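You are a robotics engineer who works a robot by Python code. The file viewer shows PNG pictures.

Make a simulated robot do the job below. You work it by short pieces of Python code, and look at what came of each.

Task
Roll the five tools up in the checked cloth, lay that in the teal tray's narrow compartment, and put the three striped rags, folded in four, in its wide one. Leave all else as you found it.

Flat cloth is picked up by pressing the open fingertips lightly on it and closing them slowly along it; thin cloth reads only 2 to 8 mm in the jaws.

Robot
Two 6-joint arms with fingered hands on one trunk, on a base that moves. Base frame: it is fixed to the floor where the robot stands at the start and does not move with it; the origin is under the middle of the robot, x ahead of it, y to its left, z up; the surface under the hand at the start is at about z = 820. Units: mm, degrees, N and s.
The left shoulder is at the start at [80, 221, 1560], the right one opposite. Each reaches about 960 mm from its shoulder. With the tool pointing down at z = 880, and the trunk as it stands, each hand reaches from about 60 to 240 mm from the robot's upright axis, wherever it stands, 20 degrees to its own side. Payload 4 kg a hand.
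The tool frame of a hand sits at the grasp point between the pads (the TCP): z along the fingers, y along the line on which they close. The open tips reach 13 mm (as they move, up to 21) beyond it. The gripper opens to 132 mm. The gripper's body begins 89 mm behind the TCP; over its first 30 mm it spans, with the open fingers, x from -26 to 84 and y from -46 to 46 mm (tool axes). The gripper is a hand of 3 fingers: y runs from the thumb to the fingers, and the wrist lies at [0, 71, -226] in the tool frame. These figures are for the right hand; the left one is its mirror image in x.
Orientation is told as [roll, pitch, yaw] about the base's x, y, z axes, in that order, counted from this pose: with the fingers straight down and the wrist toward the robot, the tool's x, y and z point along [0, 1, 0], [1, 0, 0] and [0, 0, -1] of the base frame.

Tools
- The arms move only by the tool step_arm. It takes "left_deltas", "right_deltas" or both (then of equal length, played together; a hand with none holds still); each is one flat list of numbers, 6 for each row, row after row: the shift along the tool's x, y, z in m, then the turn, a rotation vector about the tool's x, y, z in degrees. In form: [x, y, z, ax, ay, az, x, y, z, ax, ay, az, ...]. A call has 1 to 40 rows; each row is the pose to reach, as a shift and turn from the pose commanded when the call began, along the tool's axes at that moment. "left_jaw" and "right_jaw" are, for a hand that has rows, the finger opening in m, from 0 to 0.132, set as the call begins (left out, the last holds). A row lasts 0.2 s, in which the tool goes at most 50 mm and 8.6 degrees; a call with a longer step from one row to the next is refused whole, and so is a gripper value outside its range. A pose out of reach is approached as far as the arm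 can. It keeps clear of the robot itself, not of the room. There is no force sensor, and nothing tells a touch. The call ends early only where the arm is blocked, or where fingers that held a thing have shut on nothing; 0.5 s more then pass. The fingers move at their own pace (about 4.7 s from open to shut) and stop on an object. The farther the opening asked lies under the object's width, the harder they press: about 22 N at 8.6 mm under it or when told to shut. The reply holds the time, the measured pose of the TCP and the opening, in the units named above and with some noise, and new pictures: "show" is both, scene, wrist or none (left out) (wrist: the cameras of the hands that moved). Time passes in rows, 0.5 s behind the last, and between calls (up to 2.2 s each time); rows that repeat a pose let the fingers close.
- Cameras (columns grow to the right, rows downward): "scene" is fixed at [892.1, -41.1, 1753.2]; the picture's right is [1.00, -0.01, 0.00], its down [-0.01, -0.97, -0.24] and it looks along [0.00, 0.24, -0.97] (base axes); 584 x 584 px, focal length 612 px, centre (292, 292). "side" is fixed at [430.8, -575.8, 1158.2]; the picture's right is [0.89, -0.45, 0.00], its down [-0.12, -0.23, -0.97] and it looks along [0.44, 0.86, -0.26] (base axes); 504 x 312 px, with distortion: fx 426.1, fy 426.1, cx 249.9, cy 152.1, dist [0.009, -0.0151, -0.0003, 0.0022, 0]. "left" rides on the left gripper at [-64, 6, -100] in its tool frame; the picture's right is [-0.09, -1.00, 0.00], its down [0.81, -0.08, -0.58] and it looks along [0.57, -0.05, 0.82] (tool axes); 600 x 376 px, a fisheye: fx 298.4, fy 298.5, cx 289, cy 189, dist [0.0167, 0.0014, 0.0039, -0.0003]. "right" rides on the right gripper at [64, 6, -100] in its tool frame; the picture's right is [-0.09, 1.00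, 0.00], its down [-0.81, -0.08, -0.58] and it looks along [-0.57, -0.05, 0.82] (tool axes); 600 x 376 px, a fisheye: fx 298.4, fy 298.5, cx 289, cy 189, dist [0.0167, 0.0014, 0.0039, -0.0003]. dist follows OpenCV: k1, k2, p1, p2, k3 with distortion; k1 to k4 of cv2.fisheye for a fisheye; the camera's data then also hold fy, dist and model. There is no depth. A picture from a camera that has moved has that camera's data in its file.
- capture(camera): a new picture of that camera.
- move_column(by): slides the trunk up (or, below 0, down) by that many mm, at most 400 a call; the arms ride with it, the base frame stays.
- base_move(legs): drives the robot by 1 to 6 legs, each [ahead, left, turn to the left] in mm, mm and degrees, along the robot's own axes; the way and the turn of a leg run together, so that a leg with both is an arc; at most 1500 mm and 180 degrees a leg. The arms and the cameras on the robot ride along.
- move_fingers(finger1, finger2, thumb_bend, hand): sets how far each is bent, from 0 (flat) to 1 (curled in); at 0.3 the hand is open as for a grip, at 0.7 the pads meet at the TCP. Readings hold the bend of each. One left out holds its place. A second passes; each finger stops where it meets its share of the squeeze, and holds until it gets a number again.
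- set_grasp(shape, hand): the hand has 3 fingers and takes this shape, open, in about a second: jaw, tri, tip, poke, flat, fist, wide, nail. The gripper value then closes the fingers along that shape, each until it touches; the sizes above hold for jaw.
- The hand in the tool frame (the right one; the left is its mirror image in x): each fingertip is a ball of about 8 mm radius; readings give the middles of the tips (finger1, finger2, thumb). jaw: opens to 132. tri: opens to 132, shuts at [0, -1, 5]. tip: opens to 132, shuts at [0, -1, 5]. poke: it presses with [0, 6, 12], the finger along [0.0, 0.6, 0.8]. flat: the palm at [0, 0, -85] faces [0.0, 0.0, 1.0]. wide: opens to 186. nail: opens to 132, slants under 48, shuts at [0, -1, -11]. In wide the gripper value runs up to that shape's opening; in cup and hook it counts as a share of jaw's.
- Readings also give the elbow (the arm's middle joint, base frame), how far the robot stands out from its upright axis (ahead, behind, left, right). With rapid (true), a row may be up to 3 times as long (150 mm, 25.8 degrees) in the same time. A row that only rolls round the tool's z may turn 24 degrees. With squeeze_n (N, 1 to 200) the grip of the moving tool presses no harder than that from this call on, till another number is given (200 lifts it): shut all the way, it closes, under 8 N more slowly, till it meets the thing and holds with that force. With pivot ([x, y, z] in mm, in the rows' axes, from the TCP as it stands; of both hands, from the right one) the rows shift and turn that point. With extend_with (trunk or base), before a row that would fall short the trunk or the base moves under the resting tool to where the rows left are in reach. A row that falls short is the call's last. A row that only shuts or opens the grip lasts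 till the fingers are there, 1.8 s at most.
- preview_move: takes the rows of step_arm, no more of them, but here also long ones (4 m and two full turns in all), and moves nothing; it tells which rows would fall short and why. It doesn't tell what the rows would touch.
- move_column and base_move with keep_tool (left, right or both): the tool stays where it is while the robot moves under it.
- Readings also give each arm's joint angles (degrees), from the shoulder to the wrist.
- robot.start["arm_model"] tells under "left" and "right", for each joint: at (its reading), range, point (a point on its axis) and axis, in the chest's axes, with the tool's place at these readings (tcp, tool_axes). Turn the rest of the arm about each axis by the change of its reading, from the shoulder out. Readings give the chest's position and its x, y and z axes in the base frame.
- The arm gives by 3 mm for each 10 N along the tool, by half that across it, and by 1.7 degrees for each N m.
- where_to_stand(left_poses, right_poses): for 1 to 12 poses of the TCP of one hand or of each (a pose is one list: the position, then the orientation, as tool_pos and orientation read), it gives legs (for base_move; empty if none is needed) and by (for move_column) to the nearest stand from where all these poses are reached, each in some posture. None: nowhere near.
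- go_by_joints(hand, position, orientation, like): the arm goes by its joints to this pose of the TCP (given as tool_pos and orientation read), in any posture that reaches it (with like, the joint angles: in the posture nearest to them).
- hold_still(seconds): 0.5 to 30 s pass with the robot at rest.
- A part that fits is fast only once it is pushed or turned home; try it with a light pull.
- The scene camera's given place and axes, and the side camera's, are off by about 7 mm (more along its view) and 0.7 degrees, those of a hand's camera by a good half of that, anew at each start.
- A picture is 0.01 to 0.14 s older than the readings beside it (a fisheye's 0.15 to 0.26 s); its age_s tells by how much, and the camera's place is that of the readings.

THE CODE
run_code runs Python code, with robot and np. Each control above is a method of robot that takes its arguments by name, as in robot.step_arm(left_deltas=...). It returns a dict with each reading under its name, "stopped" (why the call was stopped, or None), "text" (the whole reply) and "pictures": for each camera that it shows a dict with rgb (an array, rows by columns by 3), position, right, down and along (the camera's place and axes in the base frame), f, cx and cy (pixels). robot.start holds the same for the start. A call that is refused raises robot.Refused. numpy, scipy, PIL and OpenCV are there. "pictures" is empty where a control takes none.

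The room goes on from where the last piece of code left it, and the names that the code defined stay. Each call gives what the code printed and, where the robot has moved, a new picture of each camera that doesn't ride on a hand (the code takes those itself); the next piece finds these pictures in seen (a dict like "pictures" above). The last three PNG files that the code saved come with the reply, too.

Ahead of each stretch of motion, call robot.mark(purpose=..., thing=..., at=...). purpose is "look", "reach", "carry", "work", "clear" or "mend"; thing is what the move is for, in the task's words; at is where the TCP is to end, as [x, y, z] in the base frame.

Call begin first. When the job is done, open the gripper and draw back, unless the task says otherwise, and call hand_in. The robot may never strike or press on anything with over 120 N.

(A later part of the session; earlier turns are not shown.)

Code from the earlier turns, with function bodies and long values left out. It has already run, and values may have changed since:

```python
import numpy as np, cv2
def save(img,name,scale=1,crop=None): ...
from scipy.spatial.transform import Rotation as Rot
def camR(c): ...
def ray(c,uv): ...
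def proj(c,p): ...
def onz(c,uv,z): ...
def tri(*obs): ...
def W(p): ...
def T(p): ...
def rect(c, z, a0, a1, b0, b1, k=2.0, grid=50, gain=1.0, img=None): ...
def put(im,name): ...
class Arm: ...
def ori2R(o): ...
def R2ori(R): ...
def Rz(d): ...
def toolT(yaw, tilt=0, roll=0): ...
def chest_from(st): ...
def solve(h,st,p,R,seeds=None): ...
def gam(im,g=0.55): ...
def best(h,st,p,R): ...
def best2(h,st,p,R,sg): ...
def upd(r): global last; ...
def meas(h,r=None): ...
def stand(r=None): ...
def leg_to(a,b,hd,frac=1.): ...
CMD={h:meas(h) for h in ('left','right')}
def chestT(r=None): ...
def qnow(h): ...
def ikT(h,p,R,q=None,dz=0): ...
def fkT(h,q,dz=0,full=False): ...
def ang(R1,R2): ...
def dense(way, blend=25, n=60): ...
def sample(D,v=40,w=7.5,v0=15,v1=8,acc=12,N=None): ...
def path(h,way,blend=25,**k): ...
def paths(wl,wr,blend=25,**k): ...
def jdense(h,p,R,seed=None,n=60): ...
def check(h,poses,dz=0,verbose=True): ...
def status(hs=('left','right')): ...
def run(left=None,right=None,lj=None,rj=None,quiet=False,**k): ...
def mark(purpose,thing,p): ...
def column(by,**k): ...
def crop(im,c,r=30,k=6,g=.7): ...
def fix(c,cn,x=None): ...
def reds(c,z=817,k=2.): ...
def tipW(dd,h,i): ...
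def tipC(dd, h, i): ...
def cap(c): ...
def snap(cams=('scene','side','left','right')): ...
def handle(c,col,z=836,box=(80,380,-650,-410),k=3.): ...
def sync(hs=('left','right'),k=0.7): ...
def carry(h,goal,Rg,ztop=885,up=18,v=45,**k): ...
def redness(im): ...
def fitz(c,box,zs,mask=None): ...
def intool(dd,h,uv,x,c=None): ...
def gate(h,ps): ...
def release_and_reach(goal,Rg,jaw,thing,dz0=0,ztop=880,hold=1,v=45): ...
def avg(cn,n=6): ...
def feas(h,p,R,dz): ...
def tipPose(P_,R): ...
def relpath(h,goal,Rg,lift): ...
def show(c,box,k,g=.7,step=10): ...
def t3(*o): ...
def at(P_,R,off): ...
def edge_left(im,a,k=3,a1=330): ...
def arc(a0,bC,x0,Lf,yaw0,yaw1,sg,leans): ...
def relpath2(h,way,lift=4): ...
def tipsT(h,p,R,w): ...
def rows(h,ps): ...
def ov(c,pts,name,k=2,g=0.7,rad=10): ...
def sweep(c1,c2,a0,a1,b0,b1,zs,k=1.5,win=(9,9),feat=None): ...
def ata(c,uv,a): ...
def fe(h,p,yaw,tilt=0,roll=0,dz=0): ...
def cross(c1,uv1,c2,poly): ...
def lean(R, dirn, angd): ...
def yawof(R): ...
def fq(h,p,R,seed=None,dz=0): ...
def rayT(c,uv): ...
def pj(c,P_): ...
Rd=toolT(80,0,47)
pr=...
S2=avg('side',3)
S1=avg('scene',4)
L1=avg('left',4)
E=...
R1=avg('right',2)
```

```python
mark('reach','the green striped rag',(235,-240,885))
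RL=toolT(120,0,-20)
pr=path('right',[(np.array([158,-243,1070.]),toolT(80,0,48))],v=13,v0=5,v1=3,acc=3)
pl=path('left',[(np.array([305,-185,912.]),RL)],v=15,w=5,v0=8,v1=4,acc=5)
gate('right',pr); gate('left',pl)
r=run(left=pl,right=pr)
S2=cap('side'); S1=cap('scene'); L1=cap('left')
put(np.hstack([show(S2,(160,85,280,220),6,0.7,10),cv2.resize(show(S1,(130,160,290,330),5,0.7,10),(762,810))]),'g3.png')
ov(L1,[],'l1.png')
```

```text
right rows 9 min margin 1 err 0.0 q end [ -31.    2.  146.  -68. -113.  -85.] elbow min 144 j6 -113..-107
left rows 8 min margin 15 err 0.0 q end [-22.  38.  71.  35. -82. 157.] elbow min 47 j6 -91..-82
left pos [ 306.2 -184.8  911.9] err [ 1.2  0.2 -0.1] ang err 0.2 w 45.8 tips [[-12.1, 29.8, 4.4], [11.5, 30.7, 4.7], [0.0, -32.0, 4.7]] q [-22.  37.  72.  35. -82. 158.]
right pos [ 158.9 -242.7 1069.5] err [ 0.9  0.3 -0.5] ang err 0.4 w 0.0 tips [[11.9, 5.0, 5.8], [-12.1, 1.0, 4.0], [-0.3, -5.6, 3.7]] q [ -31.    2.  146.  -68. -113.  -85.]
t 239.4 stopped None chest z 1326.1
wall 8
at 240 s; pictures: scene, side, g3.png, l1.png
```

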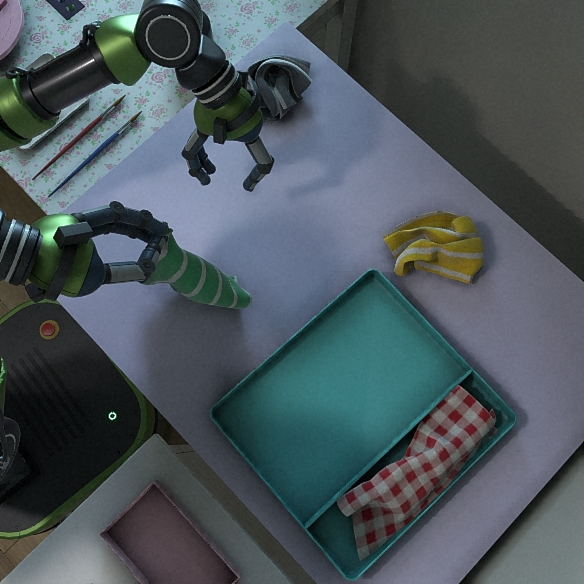

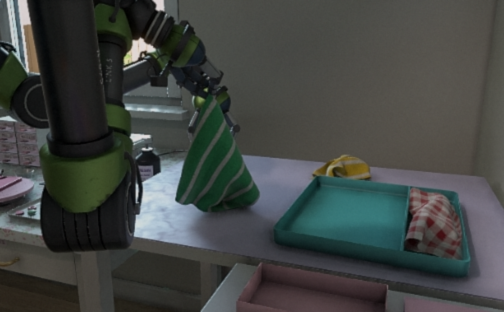

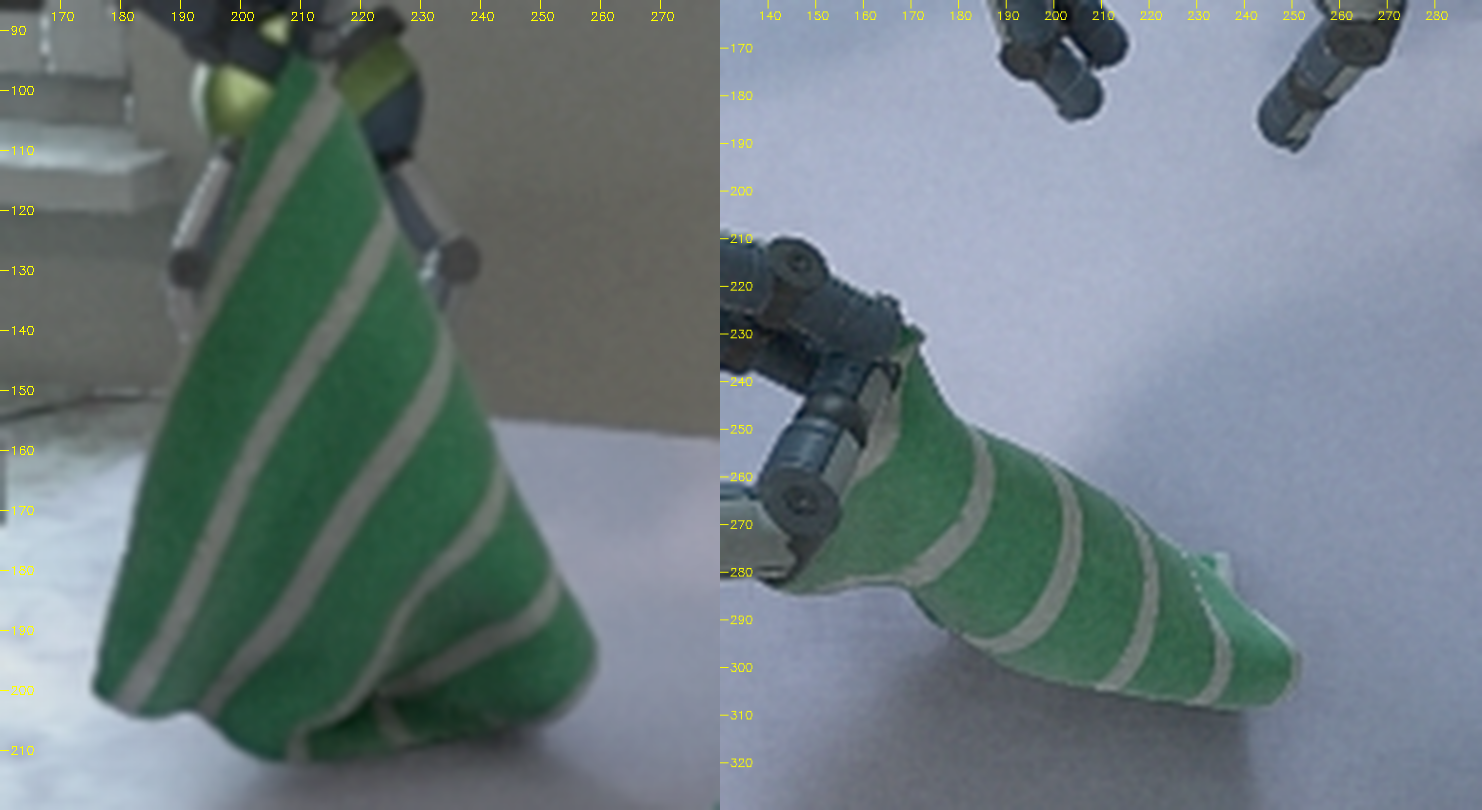

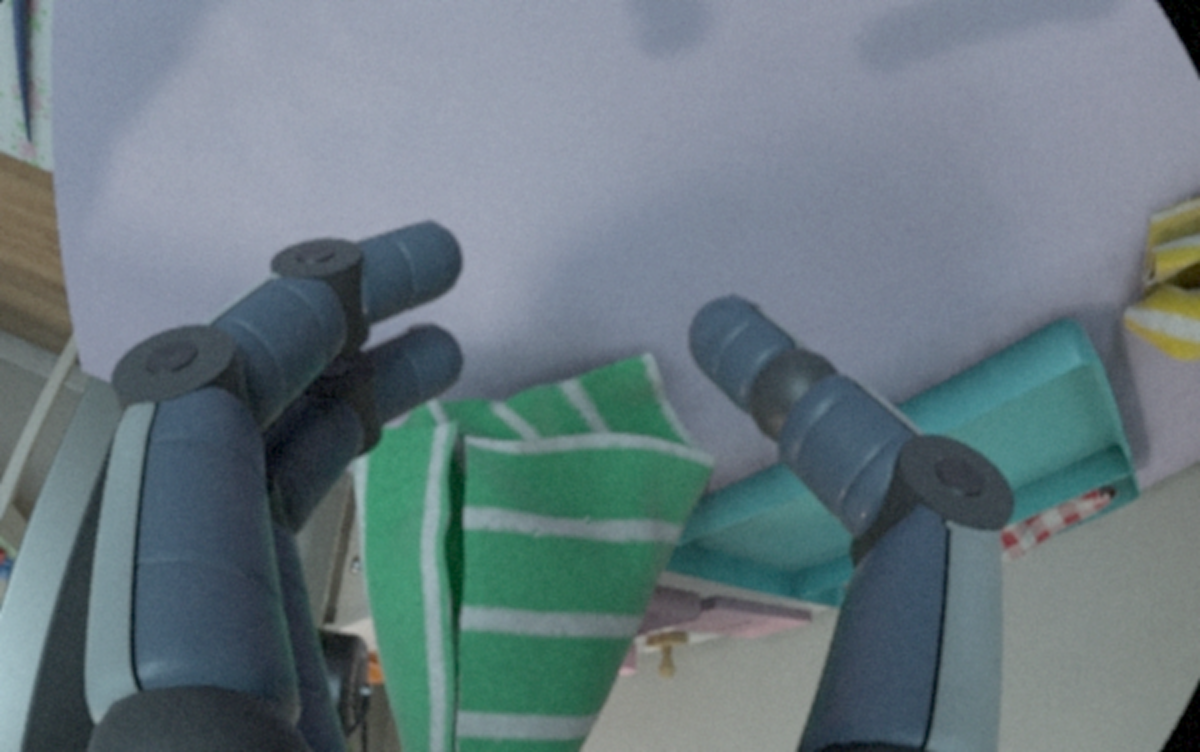

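```python
S2=avg('side',3); S1=avg('scene',4); L1=avg('left',4)
put(show(L1,(160,165,370,376),5,0.7,10),'l1.png')
print('flute R',t3((L1,(356,230)),(S1,(252,299)),(S2,(259.5,193))))
print('C',t3((L1,(325,178)),(S1,(236,276))))
print('flute L',t3((L1,(178,232)),(S2,(176,199))))
A_=np.array([162,-242,1066.])
from scipy.optimize import least_squares
def chain(c,uvs,sp,s0=230):
    R_=[rayT(c,u) for u in uvs]
    def f(s):
        P_=np.array([o+d*x for (o,d),x in zip(R_,s)])
        e=list(np.linalg.norm(np.diff(P_,axis=0),axis=1)-sp)
        dd=np.diff(P_,axis=0); dd/=np.linalg.norm(dd,axis=1)[:,None]
        e+=list(20*np.diff(dd,axis=0).ravel())
        v=A_-P_[-1]; e+=list(15*(v/np.linalg.norm(v)-dd[-1]))
        return e
    s=least_squares(f,[s0]*len(uvs)).x
    return np.array([o+d*x for (o,d),x in zip(R_,s)])
P_=chain(L1,[(232,221),(232,259),(230.5,309),(228.5,363)],np.array([37,39.6,39.6]))
print(P_.round(0),np.linalg.norm(P_-A_,axis=1).round(0))
P2=chain(L1,[(290,220),(288,263),(283,312),(270,365)],np.array([37,39.6,39.6]))
print(P2.round(0))
```

```text
flute R (array([ 208.8, -329.7,  854.4]), [1.9, 1.8, 1.9])
C (array([ 221.6, -279.1,  824.7]), [0.6, 0.6])
flute L (array([ 103.3, -189.7,  859.9]), [2.0, 2.0])
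[[ 168. -220.  865.]
 [ 171. -223.  900.]
 [ 172. -225.  940.]
 [ 170. -228.  981.]] [203. 167. 127.  86.]
[[ 201. -258.  865.]
 [ 198. -259.  902.]
 [ 194. -258.  940.]
 [ 186. -254.  980.]]
at 240 s; pictures: l1.png
```

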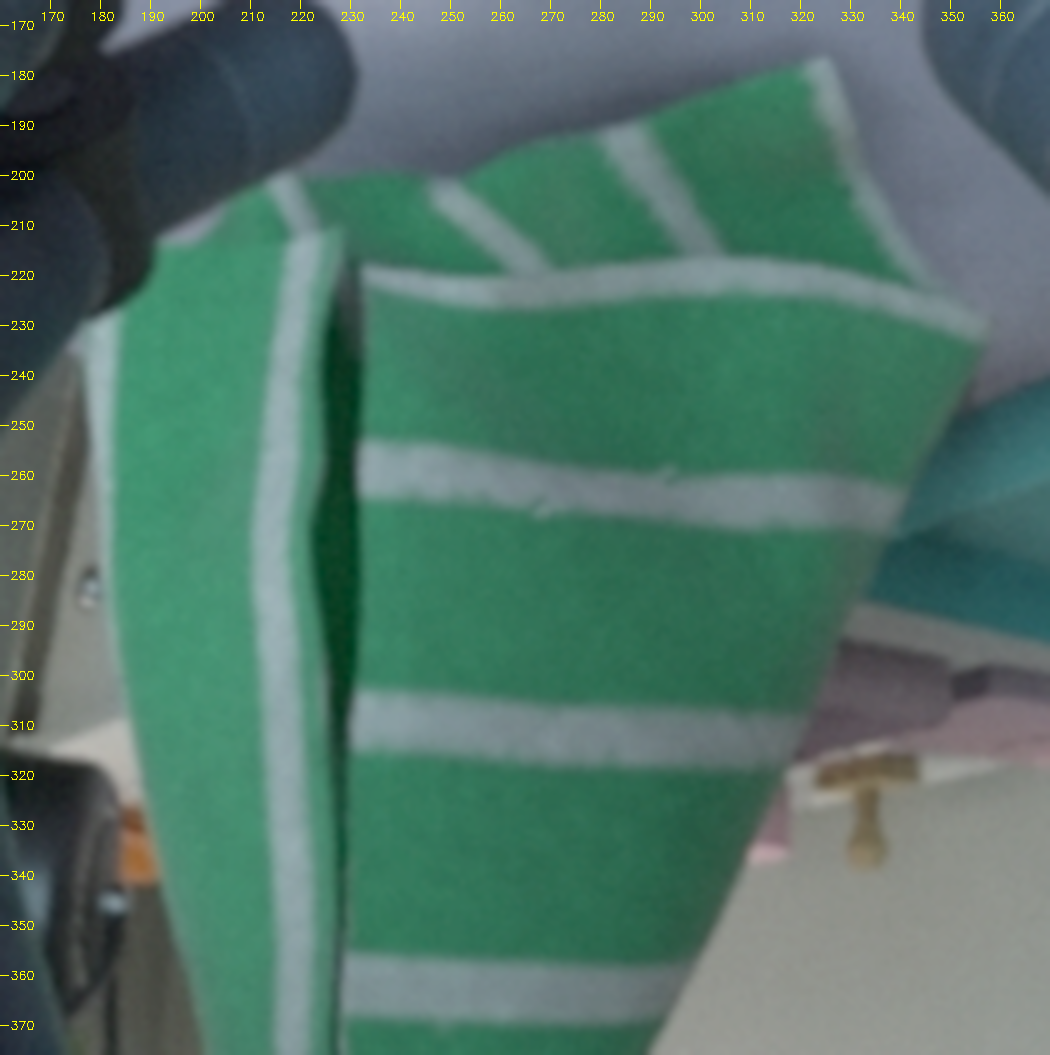

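```python
for uv in ((228,211),(232,218),(222,280),(226,350)):
    o,d_=rayT(L1,uv); print(uv,[(tuple((o+d_*s).round(0)),round(np.linalg.norm(o+d_*s-A_))) for s in (240,260,280,300,320)])
def handpose(appr,leanA,twist=0):
    # fingers on the side appr-90; body leans toward direction appr
    return lean(toolT(appr-90+twist),appr,leanA)
for appr in (90,105,120):
    for la in (50,62):
        print(appr,la,fq('left',(178,-232,882),handpose(appr,la),[-30,10,100,40,-40,60]))
for p in ((400,-100,1060),(395,-200,930),(395,-90,845)):
    print(p,[fq('left',p,lean(toolT(-80),180,l),[-10,30,80,-30,-90,-50]) for l in (15,28,40)])
for p in ((195,-110,1060),(195,-200,930),(195,-90,840)):
    print(p,[fq('right',p,lean(toolT(155),190,l),[-20,0,120,-20,-90,-140]) for l in (0,15,30)])
```

```text
(228, 211) [((np.float64(185.0), np.float64(-208.0), np.float64(867.0)), 203), ((np.float64(169.0), np.float64(-214.0), np.float64(857.0)), 211), ((np.float64(152.0), np.float64(-220.0), np.float64(847.0)), 220), ((np.float64(136.0), np.float64(-226.0), np.float64(837.0)), 231), ((np.float64(120.0), np.float64(-232.0), np.float64(827.0)), 243)]
(232, 218) [((np.float64(184.0), np.float64(-213.0), np.float64(871.0)), 198), ((np.float64(168.0), np.float64(-219.0), np.float64(862.0)), 206), ((np.float64(151.0), np.float64(-226.0), np.float64(852.0)), 215), ((np.float64(135.0), np.float64(-232.0), np.float64(843.0)), 225), ((np.float64(118.0), np.float64(-238.0), np.float64(833.0)), 237)]
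(222, 280) [((np.float64(166.0), np.float64(-218.0), np.float64(917.0)), 150), ((np.float64(148.0), np.float64(-225.0), np.float64(912.0)), 156), ((np.float64(130.0), np.float64(-232.0), np.float64(906.0)), 163), ((np.float64(112.0), np.float64(-239.0), np.float64(901.0)), 173), ((np.float64(94.0), np.float64(-246.0), np.float64(895.0)), 184)]
(226, 350) [((np.float64(160.0), np.float64(-230.0), np.float64(971.0)), 96), ((np.float64(142.0), np.float64(-237.0), np.float64(970.0)), 98), ((np.float64(124.0), np.float64(-245.0), np.float64(969.0)), 104), ((np.float64(105.0), np.float64(-253.0), np.float64(968.0)), 114), ((np.float64(87.0), np.float64(-261.0), np.float64(967.0)), 126)]
90 50 (array([ -23.,   20.,   83.,   63., -113.,   31.]), np.float64(0.0))
90 62 (array([ -21.,   18.,   80.,   70., -109.,   20.]), np.float64(0.0))
105 50 (array([ -25.,   13.,   93.,   62., -100.,   41.]), np.float64(0.0))
105 62 (array([-22.,   9.,  91.,  70., -95.,  28.]), np.float64(0.0))
120 50 (array([-28.,   6., 101.,  57., -86.,  51.]), np.float64(0.0))
120 62 (array([-26.,   2., 100.,  65., -78.,  37.]), np.float64(0.0))
(400, -100, 1060) [(array([ -28.,   57.,   62.,  -47., -115.,  -69.]), np.float64(63.7)), (array([ -30.,   49.,   75.,  -52., -115.,  -65.]), np.float64(36.7)), (array([ -32.,   42.,   84.,  -56., -115.,  -59.]), np.float64(2.8))]
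(395, -200, 930) [(array([ -35.,   68.,   18.,  -34., -106.,  -38.]), np.float64(33.1)), (array([ -37.,   54.,   42.,  -43., -108.,  -37.]), np.float64(0.0)), (array([ -40.,   46.,   53.,  -50., -105.,  -32.]), np.float64(0.0))]
(395, -90, 845) [(array([ -27.,   47.,   44.,  -37., -106.,  -48.]), np.float64(0.0)), (array([ -29.,   37.,   59.,  -43., -103.,  -43.]), np.float64(0.0)), (array([-32.,  31.,  66., -49., -97., -35.]), np.float64(0.0))]
(195, -110, 1060) [(array([ -31.,   27.,  123.,  -34., -115., -154.]), np.float64(13.0)), (array([ -34.,   18.,  132.,  -37., -105., -148.]), np.float64(0.0)), (array([ -37.,    8.,  139.,  -41.,  -89., -139.]), np.float64(0.0))]
(195, -200, 930) [(array([ -19.,    8.,  122.,  -24.,  -97., -152.]), np.float64(0.0)), (array([ -19.,   -1.,  130.,  -25.,  -81., -144.]), np.float64(0.0)), (array([ -20.,  -12.,  133.,  -30.,  -61., -134.]), np.float64(0.0))]
(195, -90, 840) [(array([ -34.,    8.,  106.,  -31.,  -88., -133.]), np.float64(0.0)), (array([ -36.,   -1.,  113.,  -39.,  -75., -123.]), np.float64(0.0)), (array([ -40.,   -9.,  115.,  -51.,  -62., -107.]), np.float64(0.0))]
at 240 s; pictures: none, as the robot has not moved
```

```python
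LA=L1
RL=handpose(105,58)
pinD=np.array([180,-234,882.]); gpl=tipPose(pinD,RL)[0]
pre=gpl-RL[:,2]*62
mark('reach','the green striped rag',gpl)
pl=path('left',[(np.array([232,-150,922.]),lean(toolT(62),105,36)),(pre,RL)],blend=45,v=30,w=8,v0=12,v1=8,acc=8)
gate('left',pl+[(gpl,RL)])
pv=robot.preview_move(left_deltas=rows('left',pl+[(gpl,RL)])); print(pv['text'])
```

```text
left rows 19 min margin 11 err 0.0 q end [-23.  10.  93.  67. -97.  33.] elbow min 73 j6 -104..-82
every row is in reach
left fingertips at the last pose, as now bent (base frame): [[764.0, 240.0, 892.0], [754.0, 247.0, 872.0], [726.0, 190.0, 882.0]]
at 240 s; pictures: scene, side
```

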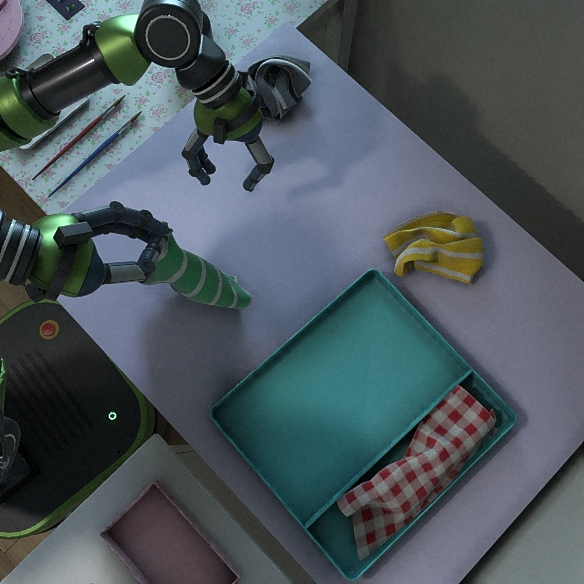

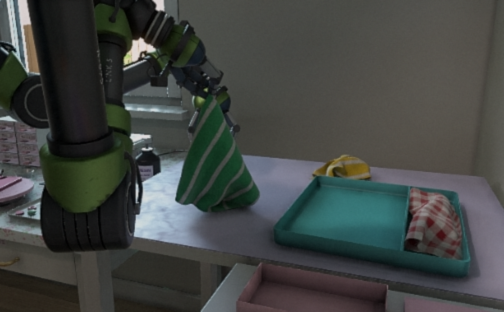

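```python
r=run(left=pl,lj=36)
L1=avg('left',2); ov(L1,tipsT('left',gpl,RL,36)+[[168,-220,862],[171,-223,900]],'l1.png')
```

```text
left pos [ 165.7 -179.1  917.3] err [ 0.4  0.  -0.2] ang err 0.4 w 36.1 tips [[-11.9, 25.7, 4.9], [11.8, 25.7, 4.9], [-0.1, -27.5, 3.8]] q [ -18.    5.  104.   69. -104.   38.]
t 243.5 stopped None chest z 1326.1
wall 11
at 244 s; pictures: scene, side, l1.png
```

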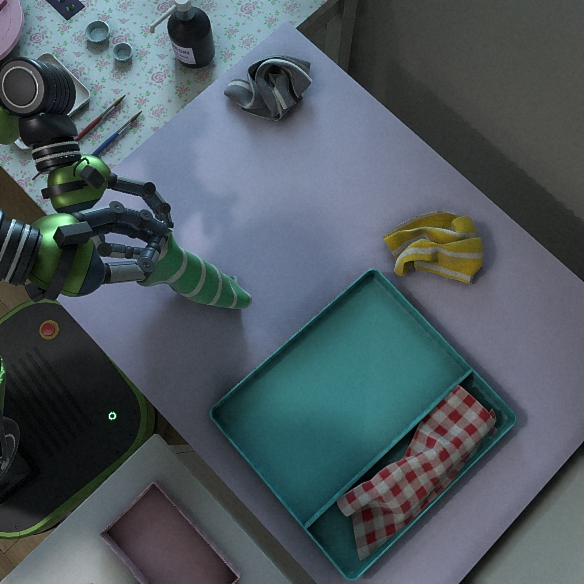

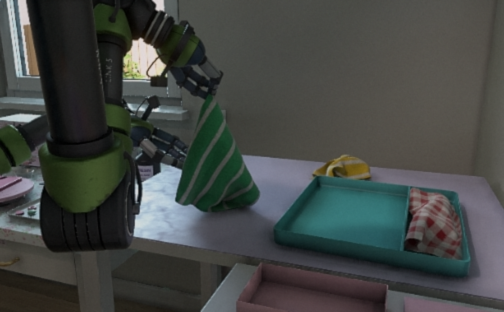

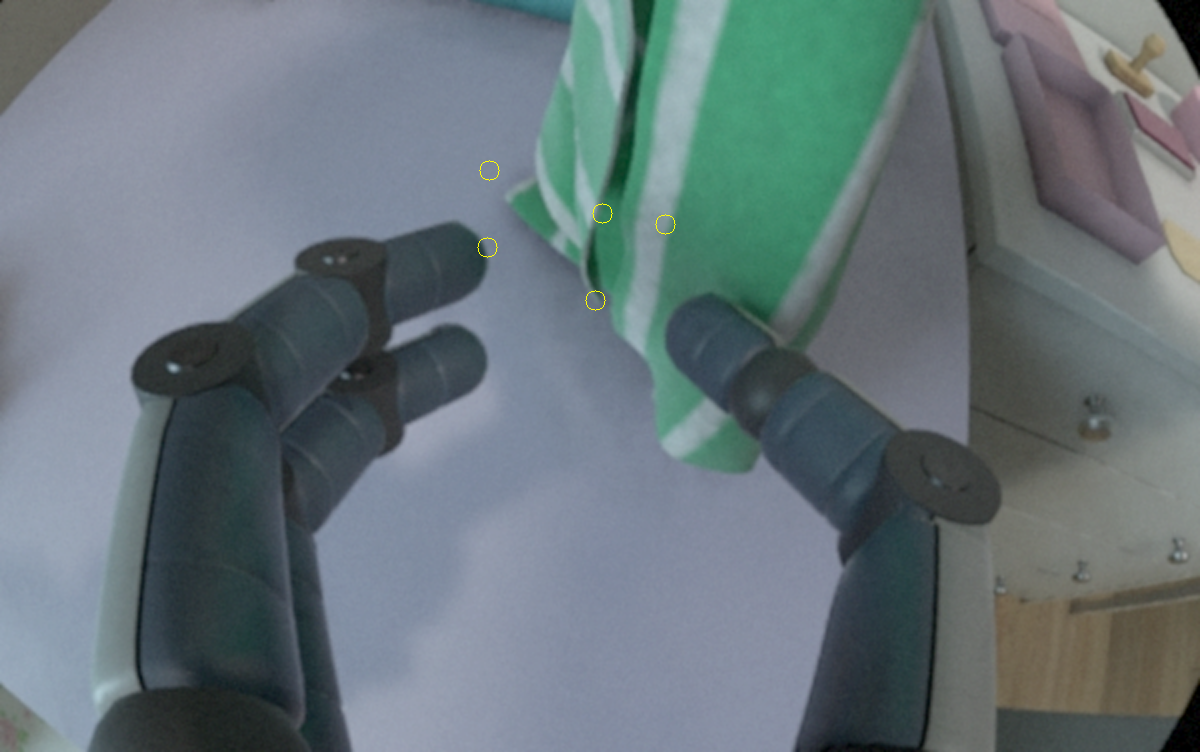

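```python
put(show(L1,(240,0,440,240),4.4,0.8,10) if False else show(L1,(240,0,440,240),4,0.8,10),'l1.png')
print('D',t3((LA,(232,218)),(L1,(296,145))))
eD=[(296,145),(293,130),(300,110),(307,80),(313,50),(320,15),(321,0)]
for u in ((232,259),(230.5,309)): print('Dedge',cross(LA,u,L1,eD))
eB=[(307,166),(308,150),(313,125),(313,105),(317,70),(322,30),(329,0)]
for u in ((228,211),(224,235),(224,260),(222,280),(225,310)): print('Bedge',cross(LA,u,L1,eB))
print('B',t3((LA,(228,211)),(L1,(307,166))))
print('Bflute',t3((LA,(180,230)),(L1,(385,172))),t3((LA,(180,230)),(L1,(333,225))))
```

```text
D (array([ 169.9, -220. ,  864. ]), [1.8, 1.8])
Dedge (array([ 171.2, -222.4,  899.8]), 0.1)
Dedge (array([ 170.7, -226. ,  940.1]), 0.0)
Bedge (array([ 160. , -217.4,  851.8]), 0.0)
Bedge (array([ 162. , -216.3,  876.9]), 0.0)
Bedge (array([ 163.5, -218.7,  899.5]), 0.1)
Bedge (array([ 165.5, -218.5,  917.3]), 0.0)
Bedge (array([ 167.7, -222.7,  941. ]), 0.1)
B (array([ 160. , -217.3,  851.7]), [0.2, 0.2])
Bflute (array([ 119.2, -199. ,  874.3]), [15.4, 15.4]) (array([ 136.9, -180.4,  872.6]), [2.7, 2.7])
at 244 s; pictures: l1.png
```

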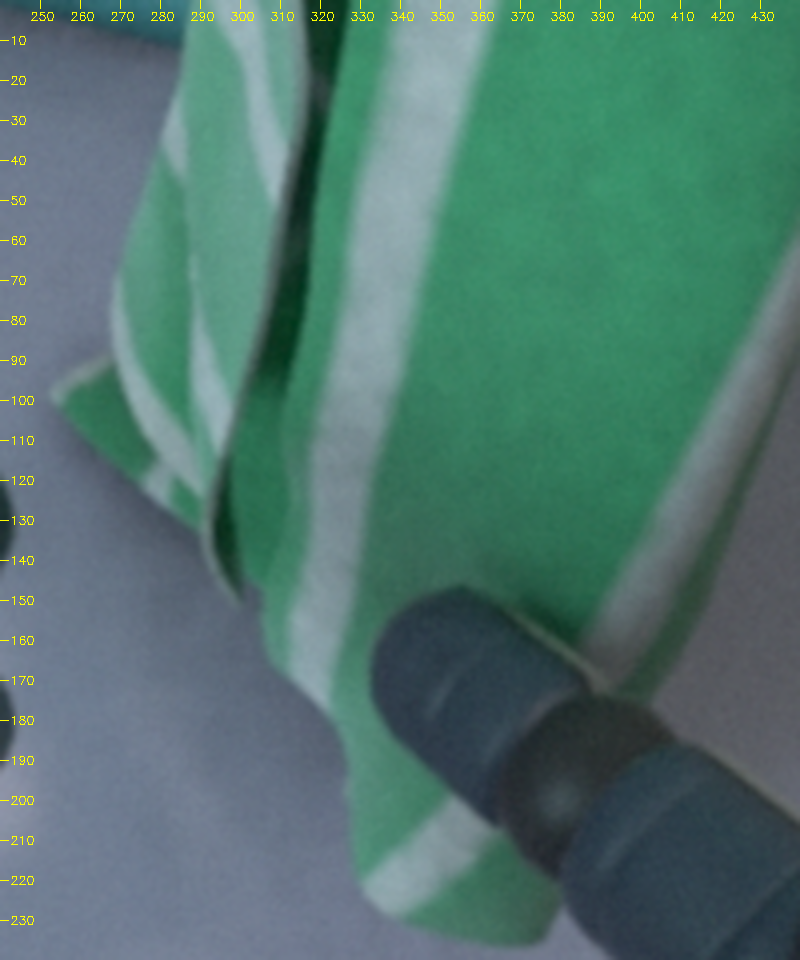

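```python
thumb_cross=np.array([166.0,-219.5,896.]); th=thumb_cross+RL[:,2]*27
off=np.array([-0.1,-27.5,3.8])
gpl=th-RL@off
pre2=gpl-RL[:,2]*42
print(gpl,pre2,CMD['left'][0])
pl=path('left',[(pre2,RL),(gpl,RL)],blend=5,v=9,v0=6,v1=3,acc=3)
gate('left',pl)
r=run(left=pl)
L1=avg('left',2); ov(L1,[],'l1.png')
```

```text
[ 197.6 -231.3  883.6] [ 188.4 -196.9  905.9] [ 165.3 -179.1  917.5]
left rows 10 min margin 11 err 0.0 q end [-22.  13.  89.  67. -97.  32.] elbow min 89 j6 -104..-97
left pos [ 198.3 -231.5  883.3] err [ 0.7 -0.2 -0.3] ang err 0.3 w 36.1 tips [[-11.9, 25.7, 4.9], [11.8, 25.7, 4.9], [-0.1, -27.5, 3.8]] q [-22.  12.  90.  67. -97.  32.]
t 246.0 stopped None chest z 1326.1
wall 7
at 246 s; pictures: scene, side, l1.png
```

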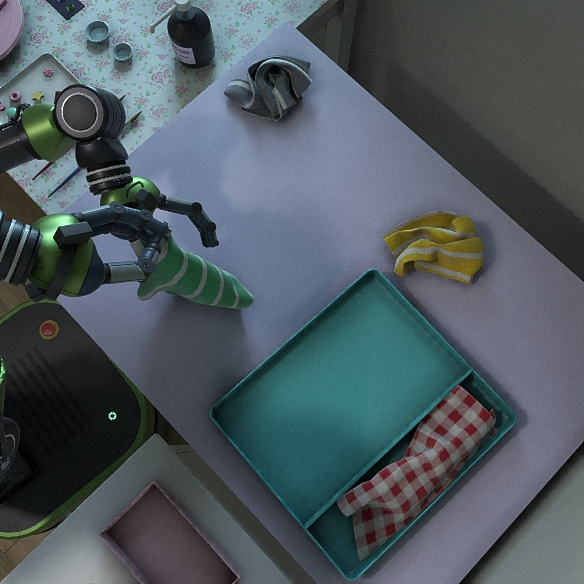

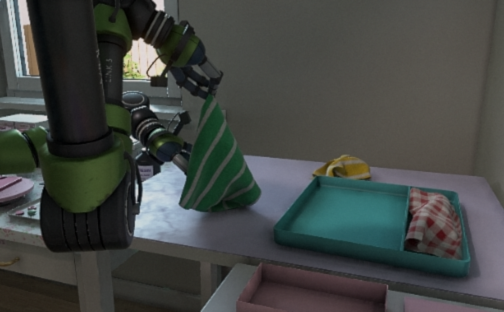

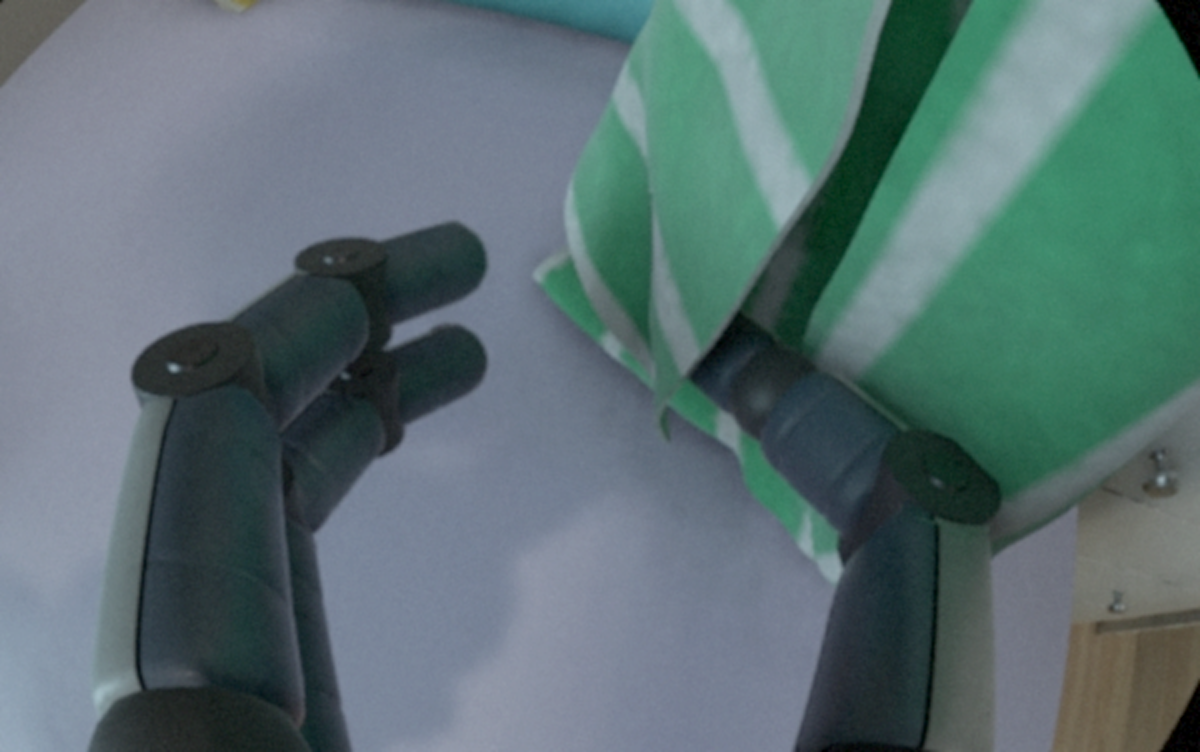

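```python
ps=[(gpl-RL[:,1]*min(15,2.6*(i+1))+RL[:,2]*min(2,0.5*i),RL) for i in range(9)]
r=run(left=ps,lj=0,squeeze_n=12)
L1=avg('left',2); ov(L1,[],'l1.png')
```

```text
left pos [ 184.7 -237.   881.8] err [ 1.1 -0.1 -0.8] ang err 0.4 w 0.0 tips [[-12.7, 4.8, 7.1], [11.7, 4.9, 6.9], [0.6, -6.8, 5.5]] q [-24.  11.  92.  66. -96.  33.]
t 248.5 stopped None chest z 1326.1
wall 8
at 249 s; pictures: scene, side, l1.png
```

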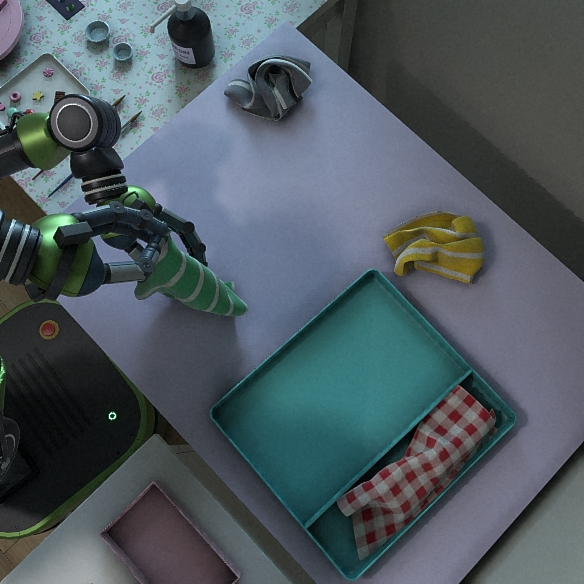

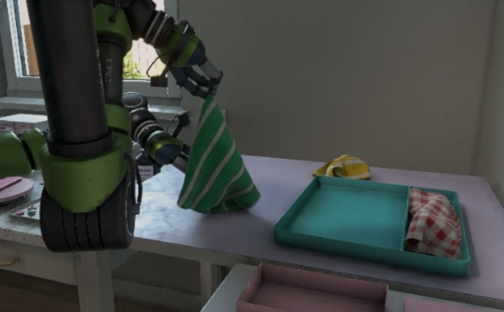

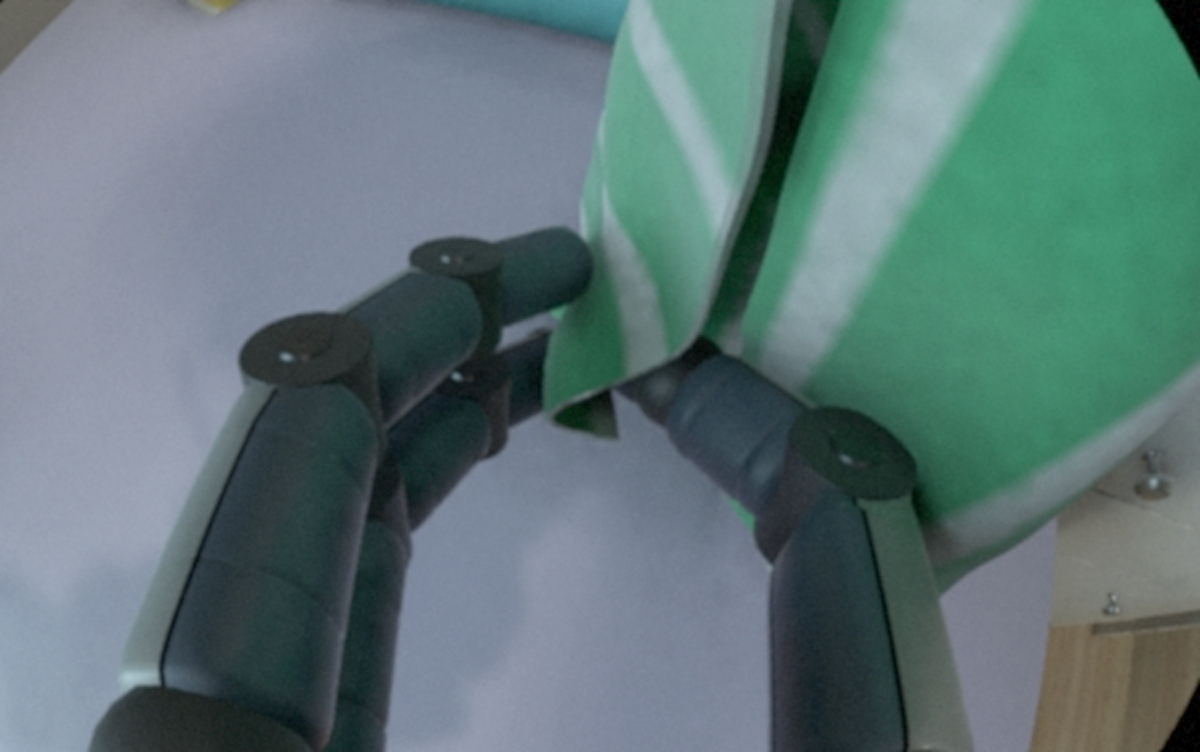

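```python
def lpose(back,inw,yaw=-5): return lean(lean(toolT(yaw),yaw-90,inw),yaw+180,back)
def rpose(out,back,yaw=165): return lean(toolT(yaw,0,out),175,back)
for p in ((240,-70,1075),(270,-72,1000),(335,-78,945),(240,-70,850)):
    print('L',p,[(b_,i_,)+ (lambda q,e:(int(q[2]),int(q[4]),int(q[5]),'!' if e>1 else ''))(*fq('left',p,lpose(b_,i_),[-20,20,100,20,-100,20])) for b_ in (45,55,65) for i_ in (0,15)])
for p in ((225,-250,1075),(255,-252,1000),(320,-258,945),(225,-250,842)):
    print('R',p,[(o_,b_,)+ (lambda q,e:(int(q[2]),int(q[4]),int(q[5]),'!' if e>1 else ''))(*fq('right',p,rpose(o_,b_),[-20,10,120,-20,-90,-150])) for o_ in (0,25) for b_ in (0,15,30)])
```

```text
L (240, -70, 1075) [(45, 0, 132, -115, 26, '!'), (45, 15, 124, -115, 25, '!'), (55, 0, 131, -115, 24, '!'), (55, 15, 124, -115, 28, '!'), (65, 0, 132, -115, 24, '!'), (65, 15, 124, -115, 32, '!')]
L (270, -72, 1000) [(45, 0, 117, -115, 27, '!'), (45, 15, 110, -115, 33, '!'), (55, 0, 120, -115, 26, '!'), (55, 15, 113, -115, 35, '!'), (65, 0, 122, -110, 27, ''), (65, 15, 115, -115, 38, '')]
L (335, -78, 945) [(45, 0, 100, -115, 24, '!'), (45, 15, 92, -115, 34, '!'), (55, 0, 105, -109, 24, ''), (55, 15, 97, -113, 36, ''), (65, 0, 107, -97, 25, ''), (65, 15, 100, -102, 39, '')]
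L (240, -70, 850) [(45, 0, 107, -109, 30, ''), (45, 15, 100, -114, 43, ''), (55, 0, 110, -98, 32, ''), (55, 15, 102, -105, 46, ''), (65, 0, 110, -86, 35, ''), (65, 15, 102, -95, 51, '')]
R (225, -250, 1075) [(0, 0, 126, -115, -171, ''), (0, 15, 136, -101, -169, ''), (0, 30, 142, -82, -165, ''), (25, 0, 129, -108, -155, ''), (25, 15, 137, -92, -158, ''), (25, 30, 142, -71, -164, '')]
R (255, -252, 1000) [(0, 0, 118, -101, -168, ''), (0, 15, 127, -86, -165, ''), (0, 30, 132, -66, -160, ''), (25, 0, 121, -93, -158, ''), (25, 15, 128, -77, -163, ''), (25, 30, 131, -56, -170, '')]
R (320, -258, 945) [(0, 0, 102, -87, -166, ''), (0, 15, 111, -73, -163, ''), (0, 30, 116, -54, -158, ''), (25, 0, 104, -81, -161, ''), (25, 15, 112, -65, -166, ''), (25, 30, 115, -46, -172, '!')]
R (225, -250, 842) [(0, 0, 111, -77, -162, ''), (0, 15, 117, -60, -157, ''), (0, 30, 118, -40, -145, ''), (25, 0, 112, -69, -166, ''), (25, 15, 116, -51, -172, '!'), (25, 30, 115, -32, -172, '!')]
at 249 s; pictures: none, as the robot has not moved
```

```python
def s3(h,p,R,seed,dz=0):
    q,e=fq(h,p,R,seed,dz); return '%d/%d/%d/%d%s'%(q[2],q[3],q[4],q[5],'!' if e>1 else '')
for p in ((240,-70,1065),(280,-70,1065),(345,-78,945),(240,-70,850)):
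  for yaw in (-5,15):
    print('L',p,yaw,[(b_,i_,s3('left',p,lpose(b_,i_,yaw),[-20,20,100,20,-100,20])) for b_ in (60,72,84) for i_ in (-25,0)])
```

```text
L (240, -70, 1065) -5 [(60, -25, '134/14/-115/11!'), (60, 0, '131/-15/-115/24!'), (72, -25, '137/8/-107/5'), (72, 0, '132/-21/-113/26'), (84, -25, '137/3/-89/1'), (84, 0, '132/-27/-96/29')]
L (240, -70, 1065) 15 [(60, -25, '134/0/-115/30!'), (60, 0, '123/-24/-115/44!'), (72, -25, '135/-11/-107/26'), (72, 0, '123/-33/-115/44!'), (84, -25, '134/-21/-93/26'), (84, 0, '122/-42/-106/47')]
L (280, -70, 1065) -5 [(60, -25, '128/15/-115/8!'), (60, 0, '124/-13/-115/23!'), (72, -25, '131/9/-106/3'), (72, 0, '127/-19/-111/23'), (84, -25, '132/5/-88/-1'), (84, 0, '127/-24/-94/26')]
L (280, -70, 1065) 15 [(60, -25, '128/1/-115/28!'), (60, 0, '117/-21/-115/42!'), (72, -25, '130/-9/-105/24'), (72, 0, '118/-31/-115/42!'), (84, -25, '129/-18/-91/23'), (84, 0, '117/-40/-103/45')]
L (345, -78, 945) -5 [(60, -25, '107/14/-98/0'), (60, 0, '104/-9/-103/24'), (72, -25, '109/10/-83/-3'), (72, 0, '106/-15/-88/26'), (84, -25, '108/8/-66/-7'), (84, 0, '105/-22/-72/31')]
L (345, -78, 945) 15 [(60, -25, '108/3/-95/24'), (60, 0, '97/-16/-105/47'), (72, -25, '109/-6/-82/23'), (72, 0, '97/-26/-94/49'), (84, -25, '107/-16/-68/25'), (84, 0, '95/-37/-83/55')]
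L (240, -70, 850) -5 [(60, -25, '113/12/-85/2'), (60, 0, '110/-11/-92/33'), (72, -25, '112/8/-68/0'), (72, 0, '109/-20/-77/39'), (84, -25, '109/3/-50/-1'), (84, 0, '105/-31/-63/48')]
L (240, -70, 850) 15 [(60, -25, '113/0/-82/31'), (60, 0, '103/-17/-97/57'), (72, -25, '111/-12/-69/34'), (72, 0, '100/-29/-88/63'), (84, -25, '106/-25/-57/41'), (84, 0, '95/-41/-79/71')]
at 249 s; pictures: none, as the robot has not moved
```

```python
def slerp(Ra,Rb,t): return Ra@Rot.from_rotvec(Rot.from_matrix(Ra.T@Rb).as_rotvec()*t).as_matrix()
ss=lambda t: (lambda x:x*x*(3-2*x))(np.clip(t,0,1))
OFF={'right':np.array([6,0,5.]),'left':np.array([0,0,6.])}
def pinch(h): p,R=CMD[h]; return p+R@OFF[h]
def okrows(h,ps):
    pr_=[CMD[h]]+list(ps)
    return max(np.linalg.norm(b[0]-a[0]) for a,b in zip(pr_[:-1],pr_[1:])).round(1), round(max(ang(a[1],b[1]) for a,b in zip(pr_[:-1],pr_[1:])),1)
A0,D0=pinch('right'),pinch('left'); RA0,RD0=CMD['right'][1],CMD['left'][1]
print(A0,D0,np.linalg.norm(A0-D0))
A1=np.array([250,-252,1066.]); D1=np.array([262,-74,1066.])
RA1=rpose(20,15); RD1=lpose(77,-10)
v0=D0-A0; v1=D1-A1
pl=[];pr=[]; N=18
for i in range(1,N+1):
    t=i/N; s=ss(t)*0.7+0.3*t
    A=A0+(A1-A0)*s
    om=np.arccos(v0@v1/np.linalg.norm(v0)/np.linalg.norm(v1))
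    u=(np.sin((1-s)*om)*v0/np.linalg.norm(v0)+np.sin(s*om)*v1/np.linalg.norm(v1))/np.sin(om)
    Lg=np.linalg.norm(v0)*(1-s)+np.linalg.norm(v1)*s-10*np.sin(np.pi*s)
    pr.append(at(A,slerp(RA0,RA1,min(1,s*1.1)),OFF['right'])); pl.append(at(A+u*Lg,slerp(RD0,RD1,min(1,s*1.15)),OFF['left']))
print(okrows('left',pl),okrows('right',pr))
gate('left',pl); gate('right',pr)
pv=robot.preview_move(left_deltas=rows('left',pl),right_deltas=rows('right',pr)); print(pv['text'])
```

```text
[ 157.7 -242.9 1062.2] [ 184.9 -241.8  879.4] 184.83035552113634
(np.float64(20.1), np.float64(7.1)) (np.float64(6.8), np.float64(7.0))
left rows 18 min margin 13 err 0.0 q end [ -32.    5.  134.  -12. -102.   17.] elbow min 93 j6 -102..-97
right rows 18 min margin 0 err 3.4 q end [   2.   17.  133.   10.  -92. -160.] elbow min 133 j6 -111..-89
Traceback (most recent call last):
  File "code132", line 22, in <module>
    gate('left',pl); gate('right',pr)
                     ~~~~^^^^^^^^^^^^
  File "code29", line 3, in gate
    m,e=check(h,ps); assert e<1 and m>0.3,('path not in reach',m,e)
                            ^^^^^^^^^^^^^
AssertionError: ('path not in reach', np.float64(0.0), np.float64(3.368458752849609))
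at 249 s; pictures: none, as the robot has not moved
```

```python
pl=[];pr=[]; N=18
for i in range(1,N+1):
    t=i/N; s=ss(t)*0.7+0.3*t
    A=A0+(A1-A0)*(1-(1-s)**1.8)
    u=(np.sin((1-s)*om)*v0/np.linalg.norm(v0)+np.sin(s*om)*v1/np.linalg.norm(v1))/np.sin(om)
    Lg=np.linalg.norm(v0)*(1-s)+np.linalg.norm(v1)*s-10*np.sin(np.pi*s)
    pr.append(at(A,slerp(RA0,RA1,s),OFF['right'])); pl.append(at(A+u*Lg,slerp(RD0,RD1,min(1,s*1.15)),OFF['left']))
print(okrows('left',pl),okrows('right',pr))
gate('left',pl); gate('right',pr)
pv=robot.preview_move(left_deltas=rows('left',pl),right_deltas=rows('right',pr)); print(pv['text'])
assert 'fall short' not in pv['text']
mark('work','the green striped rag',pl[-1][0])
r=run(left=pl,right=pr,squeeze_n=14)
S2=cap('side'); S1=cap('scene'); R1=cap('right')
put(np.hstack([show(S2,(130,70,280,220),5,0.7,10),show(S1,(100,130,290,280),5,0.7,10)]),'g3.png'); ov(R1,[],'r1.png')
```

```text
(np.float64(20.3), np.float64(7.1)) (np.float64(8.8), np.float64(6.4))
left rows 18 min margin 13 err 0.0 q end [ -32.    5.  134.  -12. -102.   17.] elbow min 92 j6 -102..-96
right rows 18 min margin 2 err 0.0 q end [   2.   17.  133.   10.  -92. -160.] elbow min 133 j6 -111..-88
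every row is in reach
left fingertips at the last pose, as now bent (base frame): [[698.0, 379.0, 1071.0], [687.0, 401.0, 1069.0], [690.0, 388.0, 1059.0]]
right fingertips at the last pose, as now bent (base frame): [[806.0, 246.0, 1061.0], [797.0, 266.0, 1073.0], [808.0, 259.0, 1070.0]]
left pos [ 256.7  -72.4 1067.3] err [ 0.3  0.1 -0. ] ang err 0.3 w 0.0 tips [[-11.6, 4.4, 5.8], [11.7, 4.9, 6.9], [0.4, -5.6, 4.2]] q [ -33.    4.  134.  -13. -103.   17.]
right pos [ 250.5 -247.8 1071.5] err [ 1.2  0.2 -1.2] ang err 0.4 w 0.0 tips [[11.0, 2.9, 5.5], [-12.1, 1.0, 4.0], [0.2, -4.9, 3.3]] q [   2.   16.  134.   10.  -92. -160.]
t 253.5 stopped None chest z 1326.1
wall 19
at 255 s; pictures: scene, side, g3.png, r1.png
```

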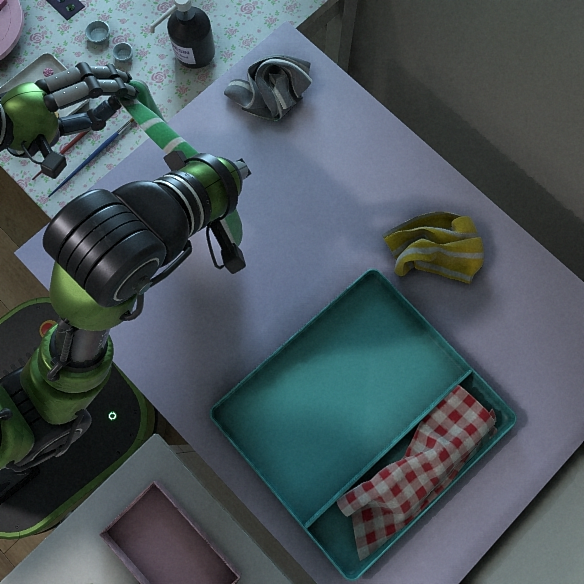

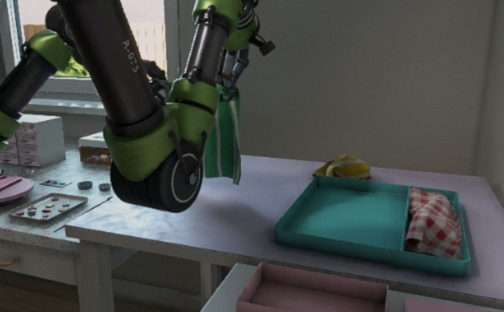

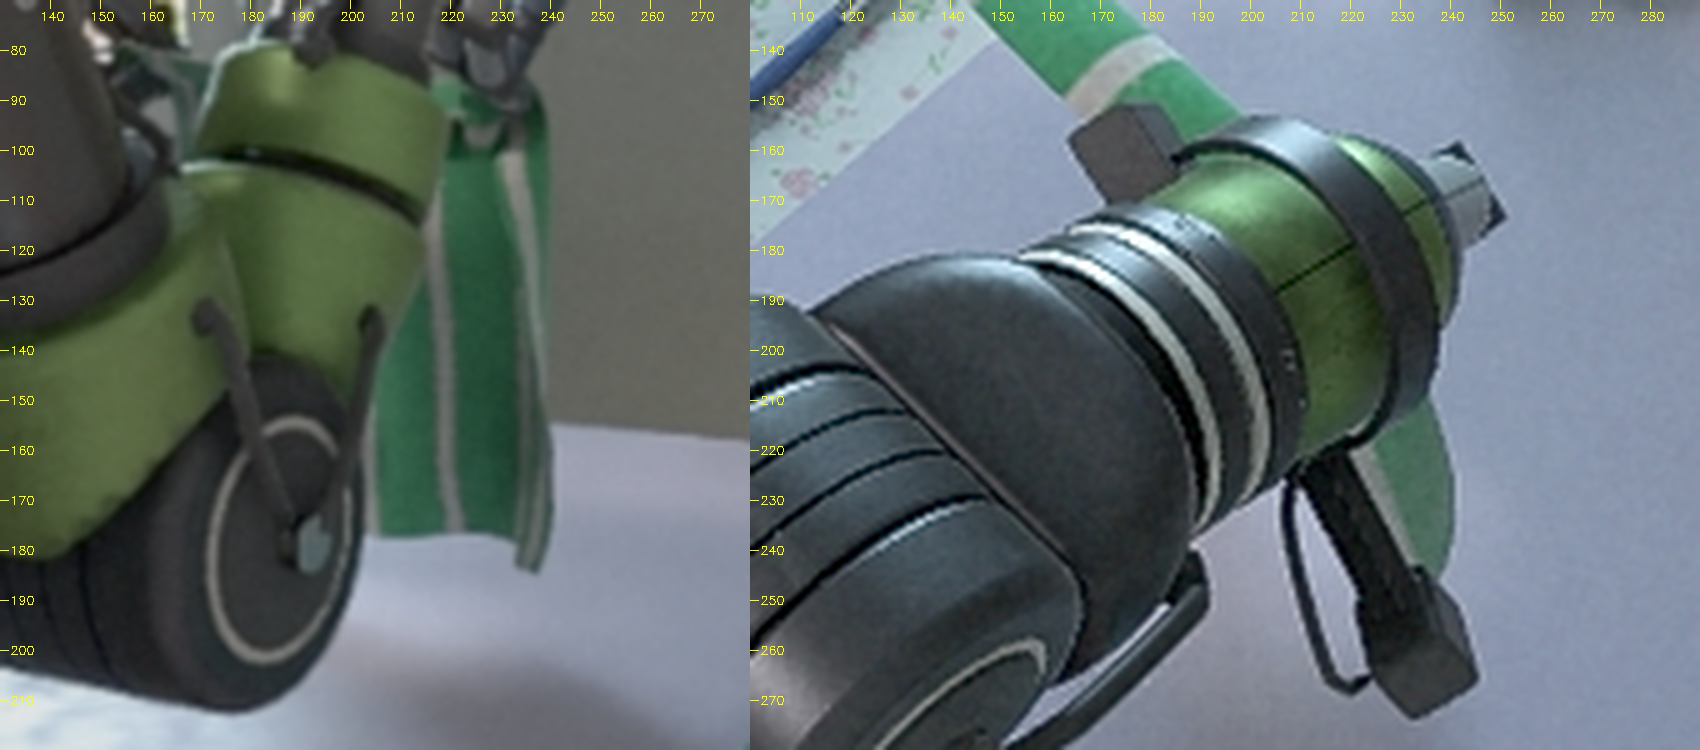

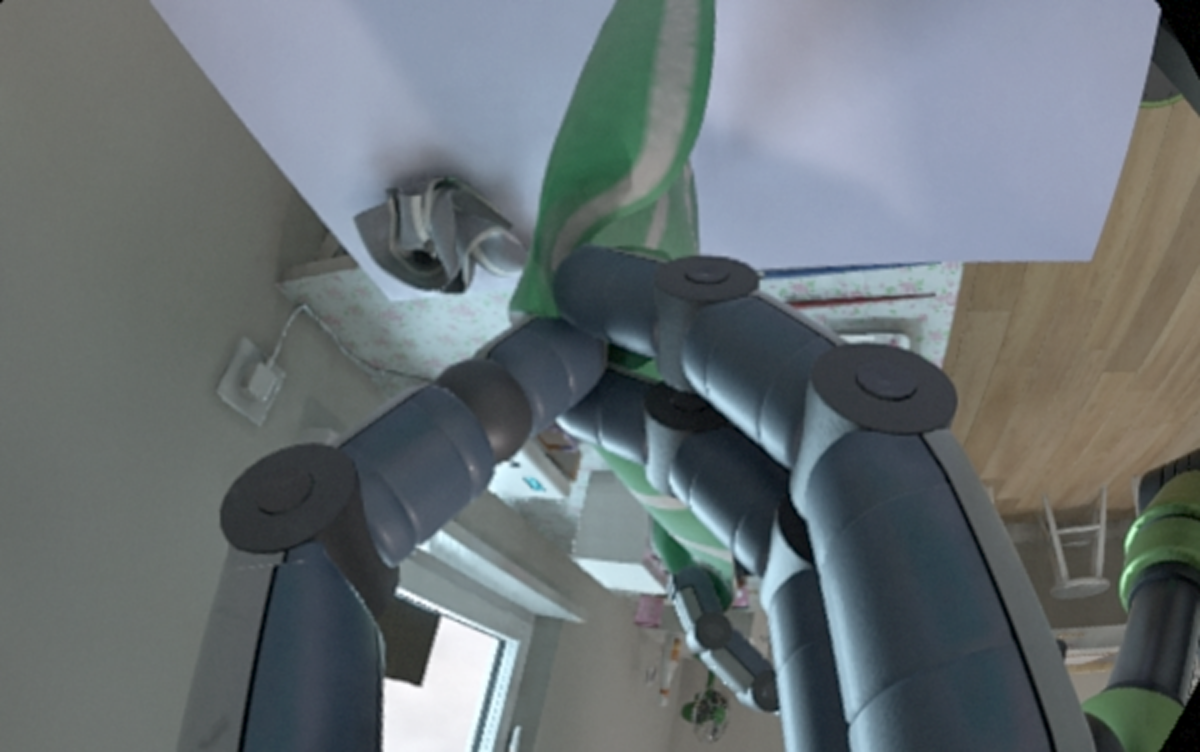

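```python
L1=avg('left',2); S2=avg('side',2); S1=avg('scene',2); ov(L1,[],'l1.png')
for u,a in (((220,176),255),((204,176),255),((235,184.5),215),((235,184.5),240),((240,165),250)): print(u,ata(S2,u,a))
put(show(S1,(90,50,270,290),4,0.7,10),'s1.png')
```

```text
(220, 176) [ 255. -221.  865.]
(204, 176) [ 255. -181.  860.]
(235, 184.5) [ 215. -273.  863.]
(235, 184.5) [ 240. -263.  854.]
(240, 165) [ 250. -272.  897.]
at 255 s; pictures: l1.png, s1.png
```

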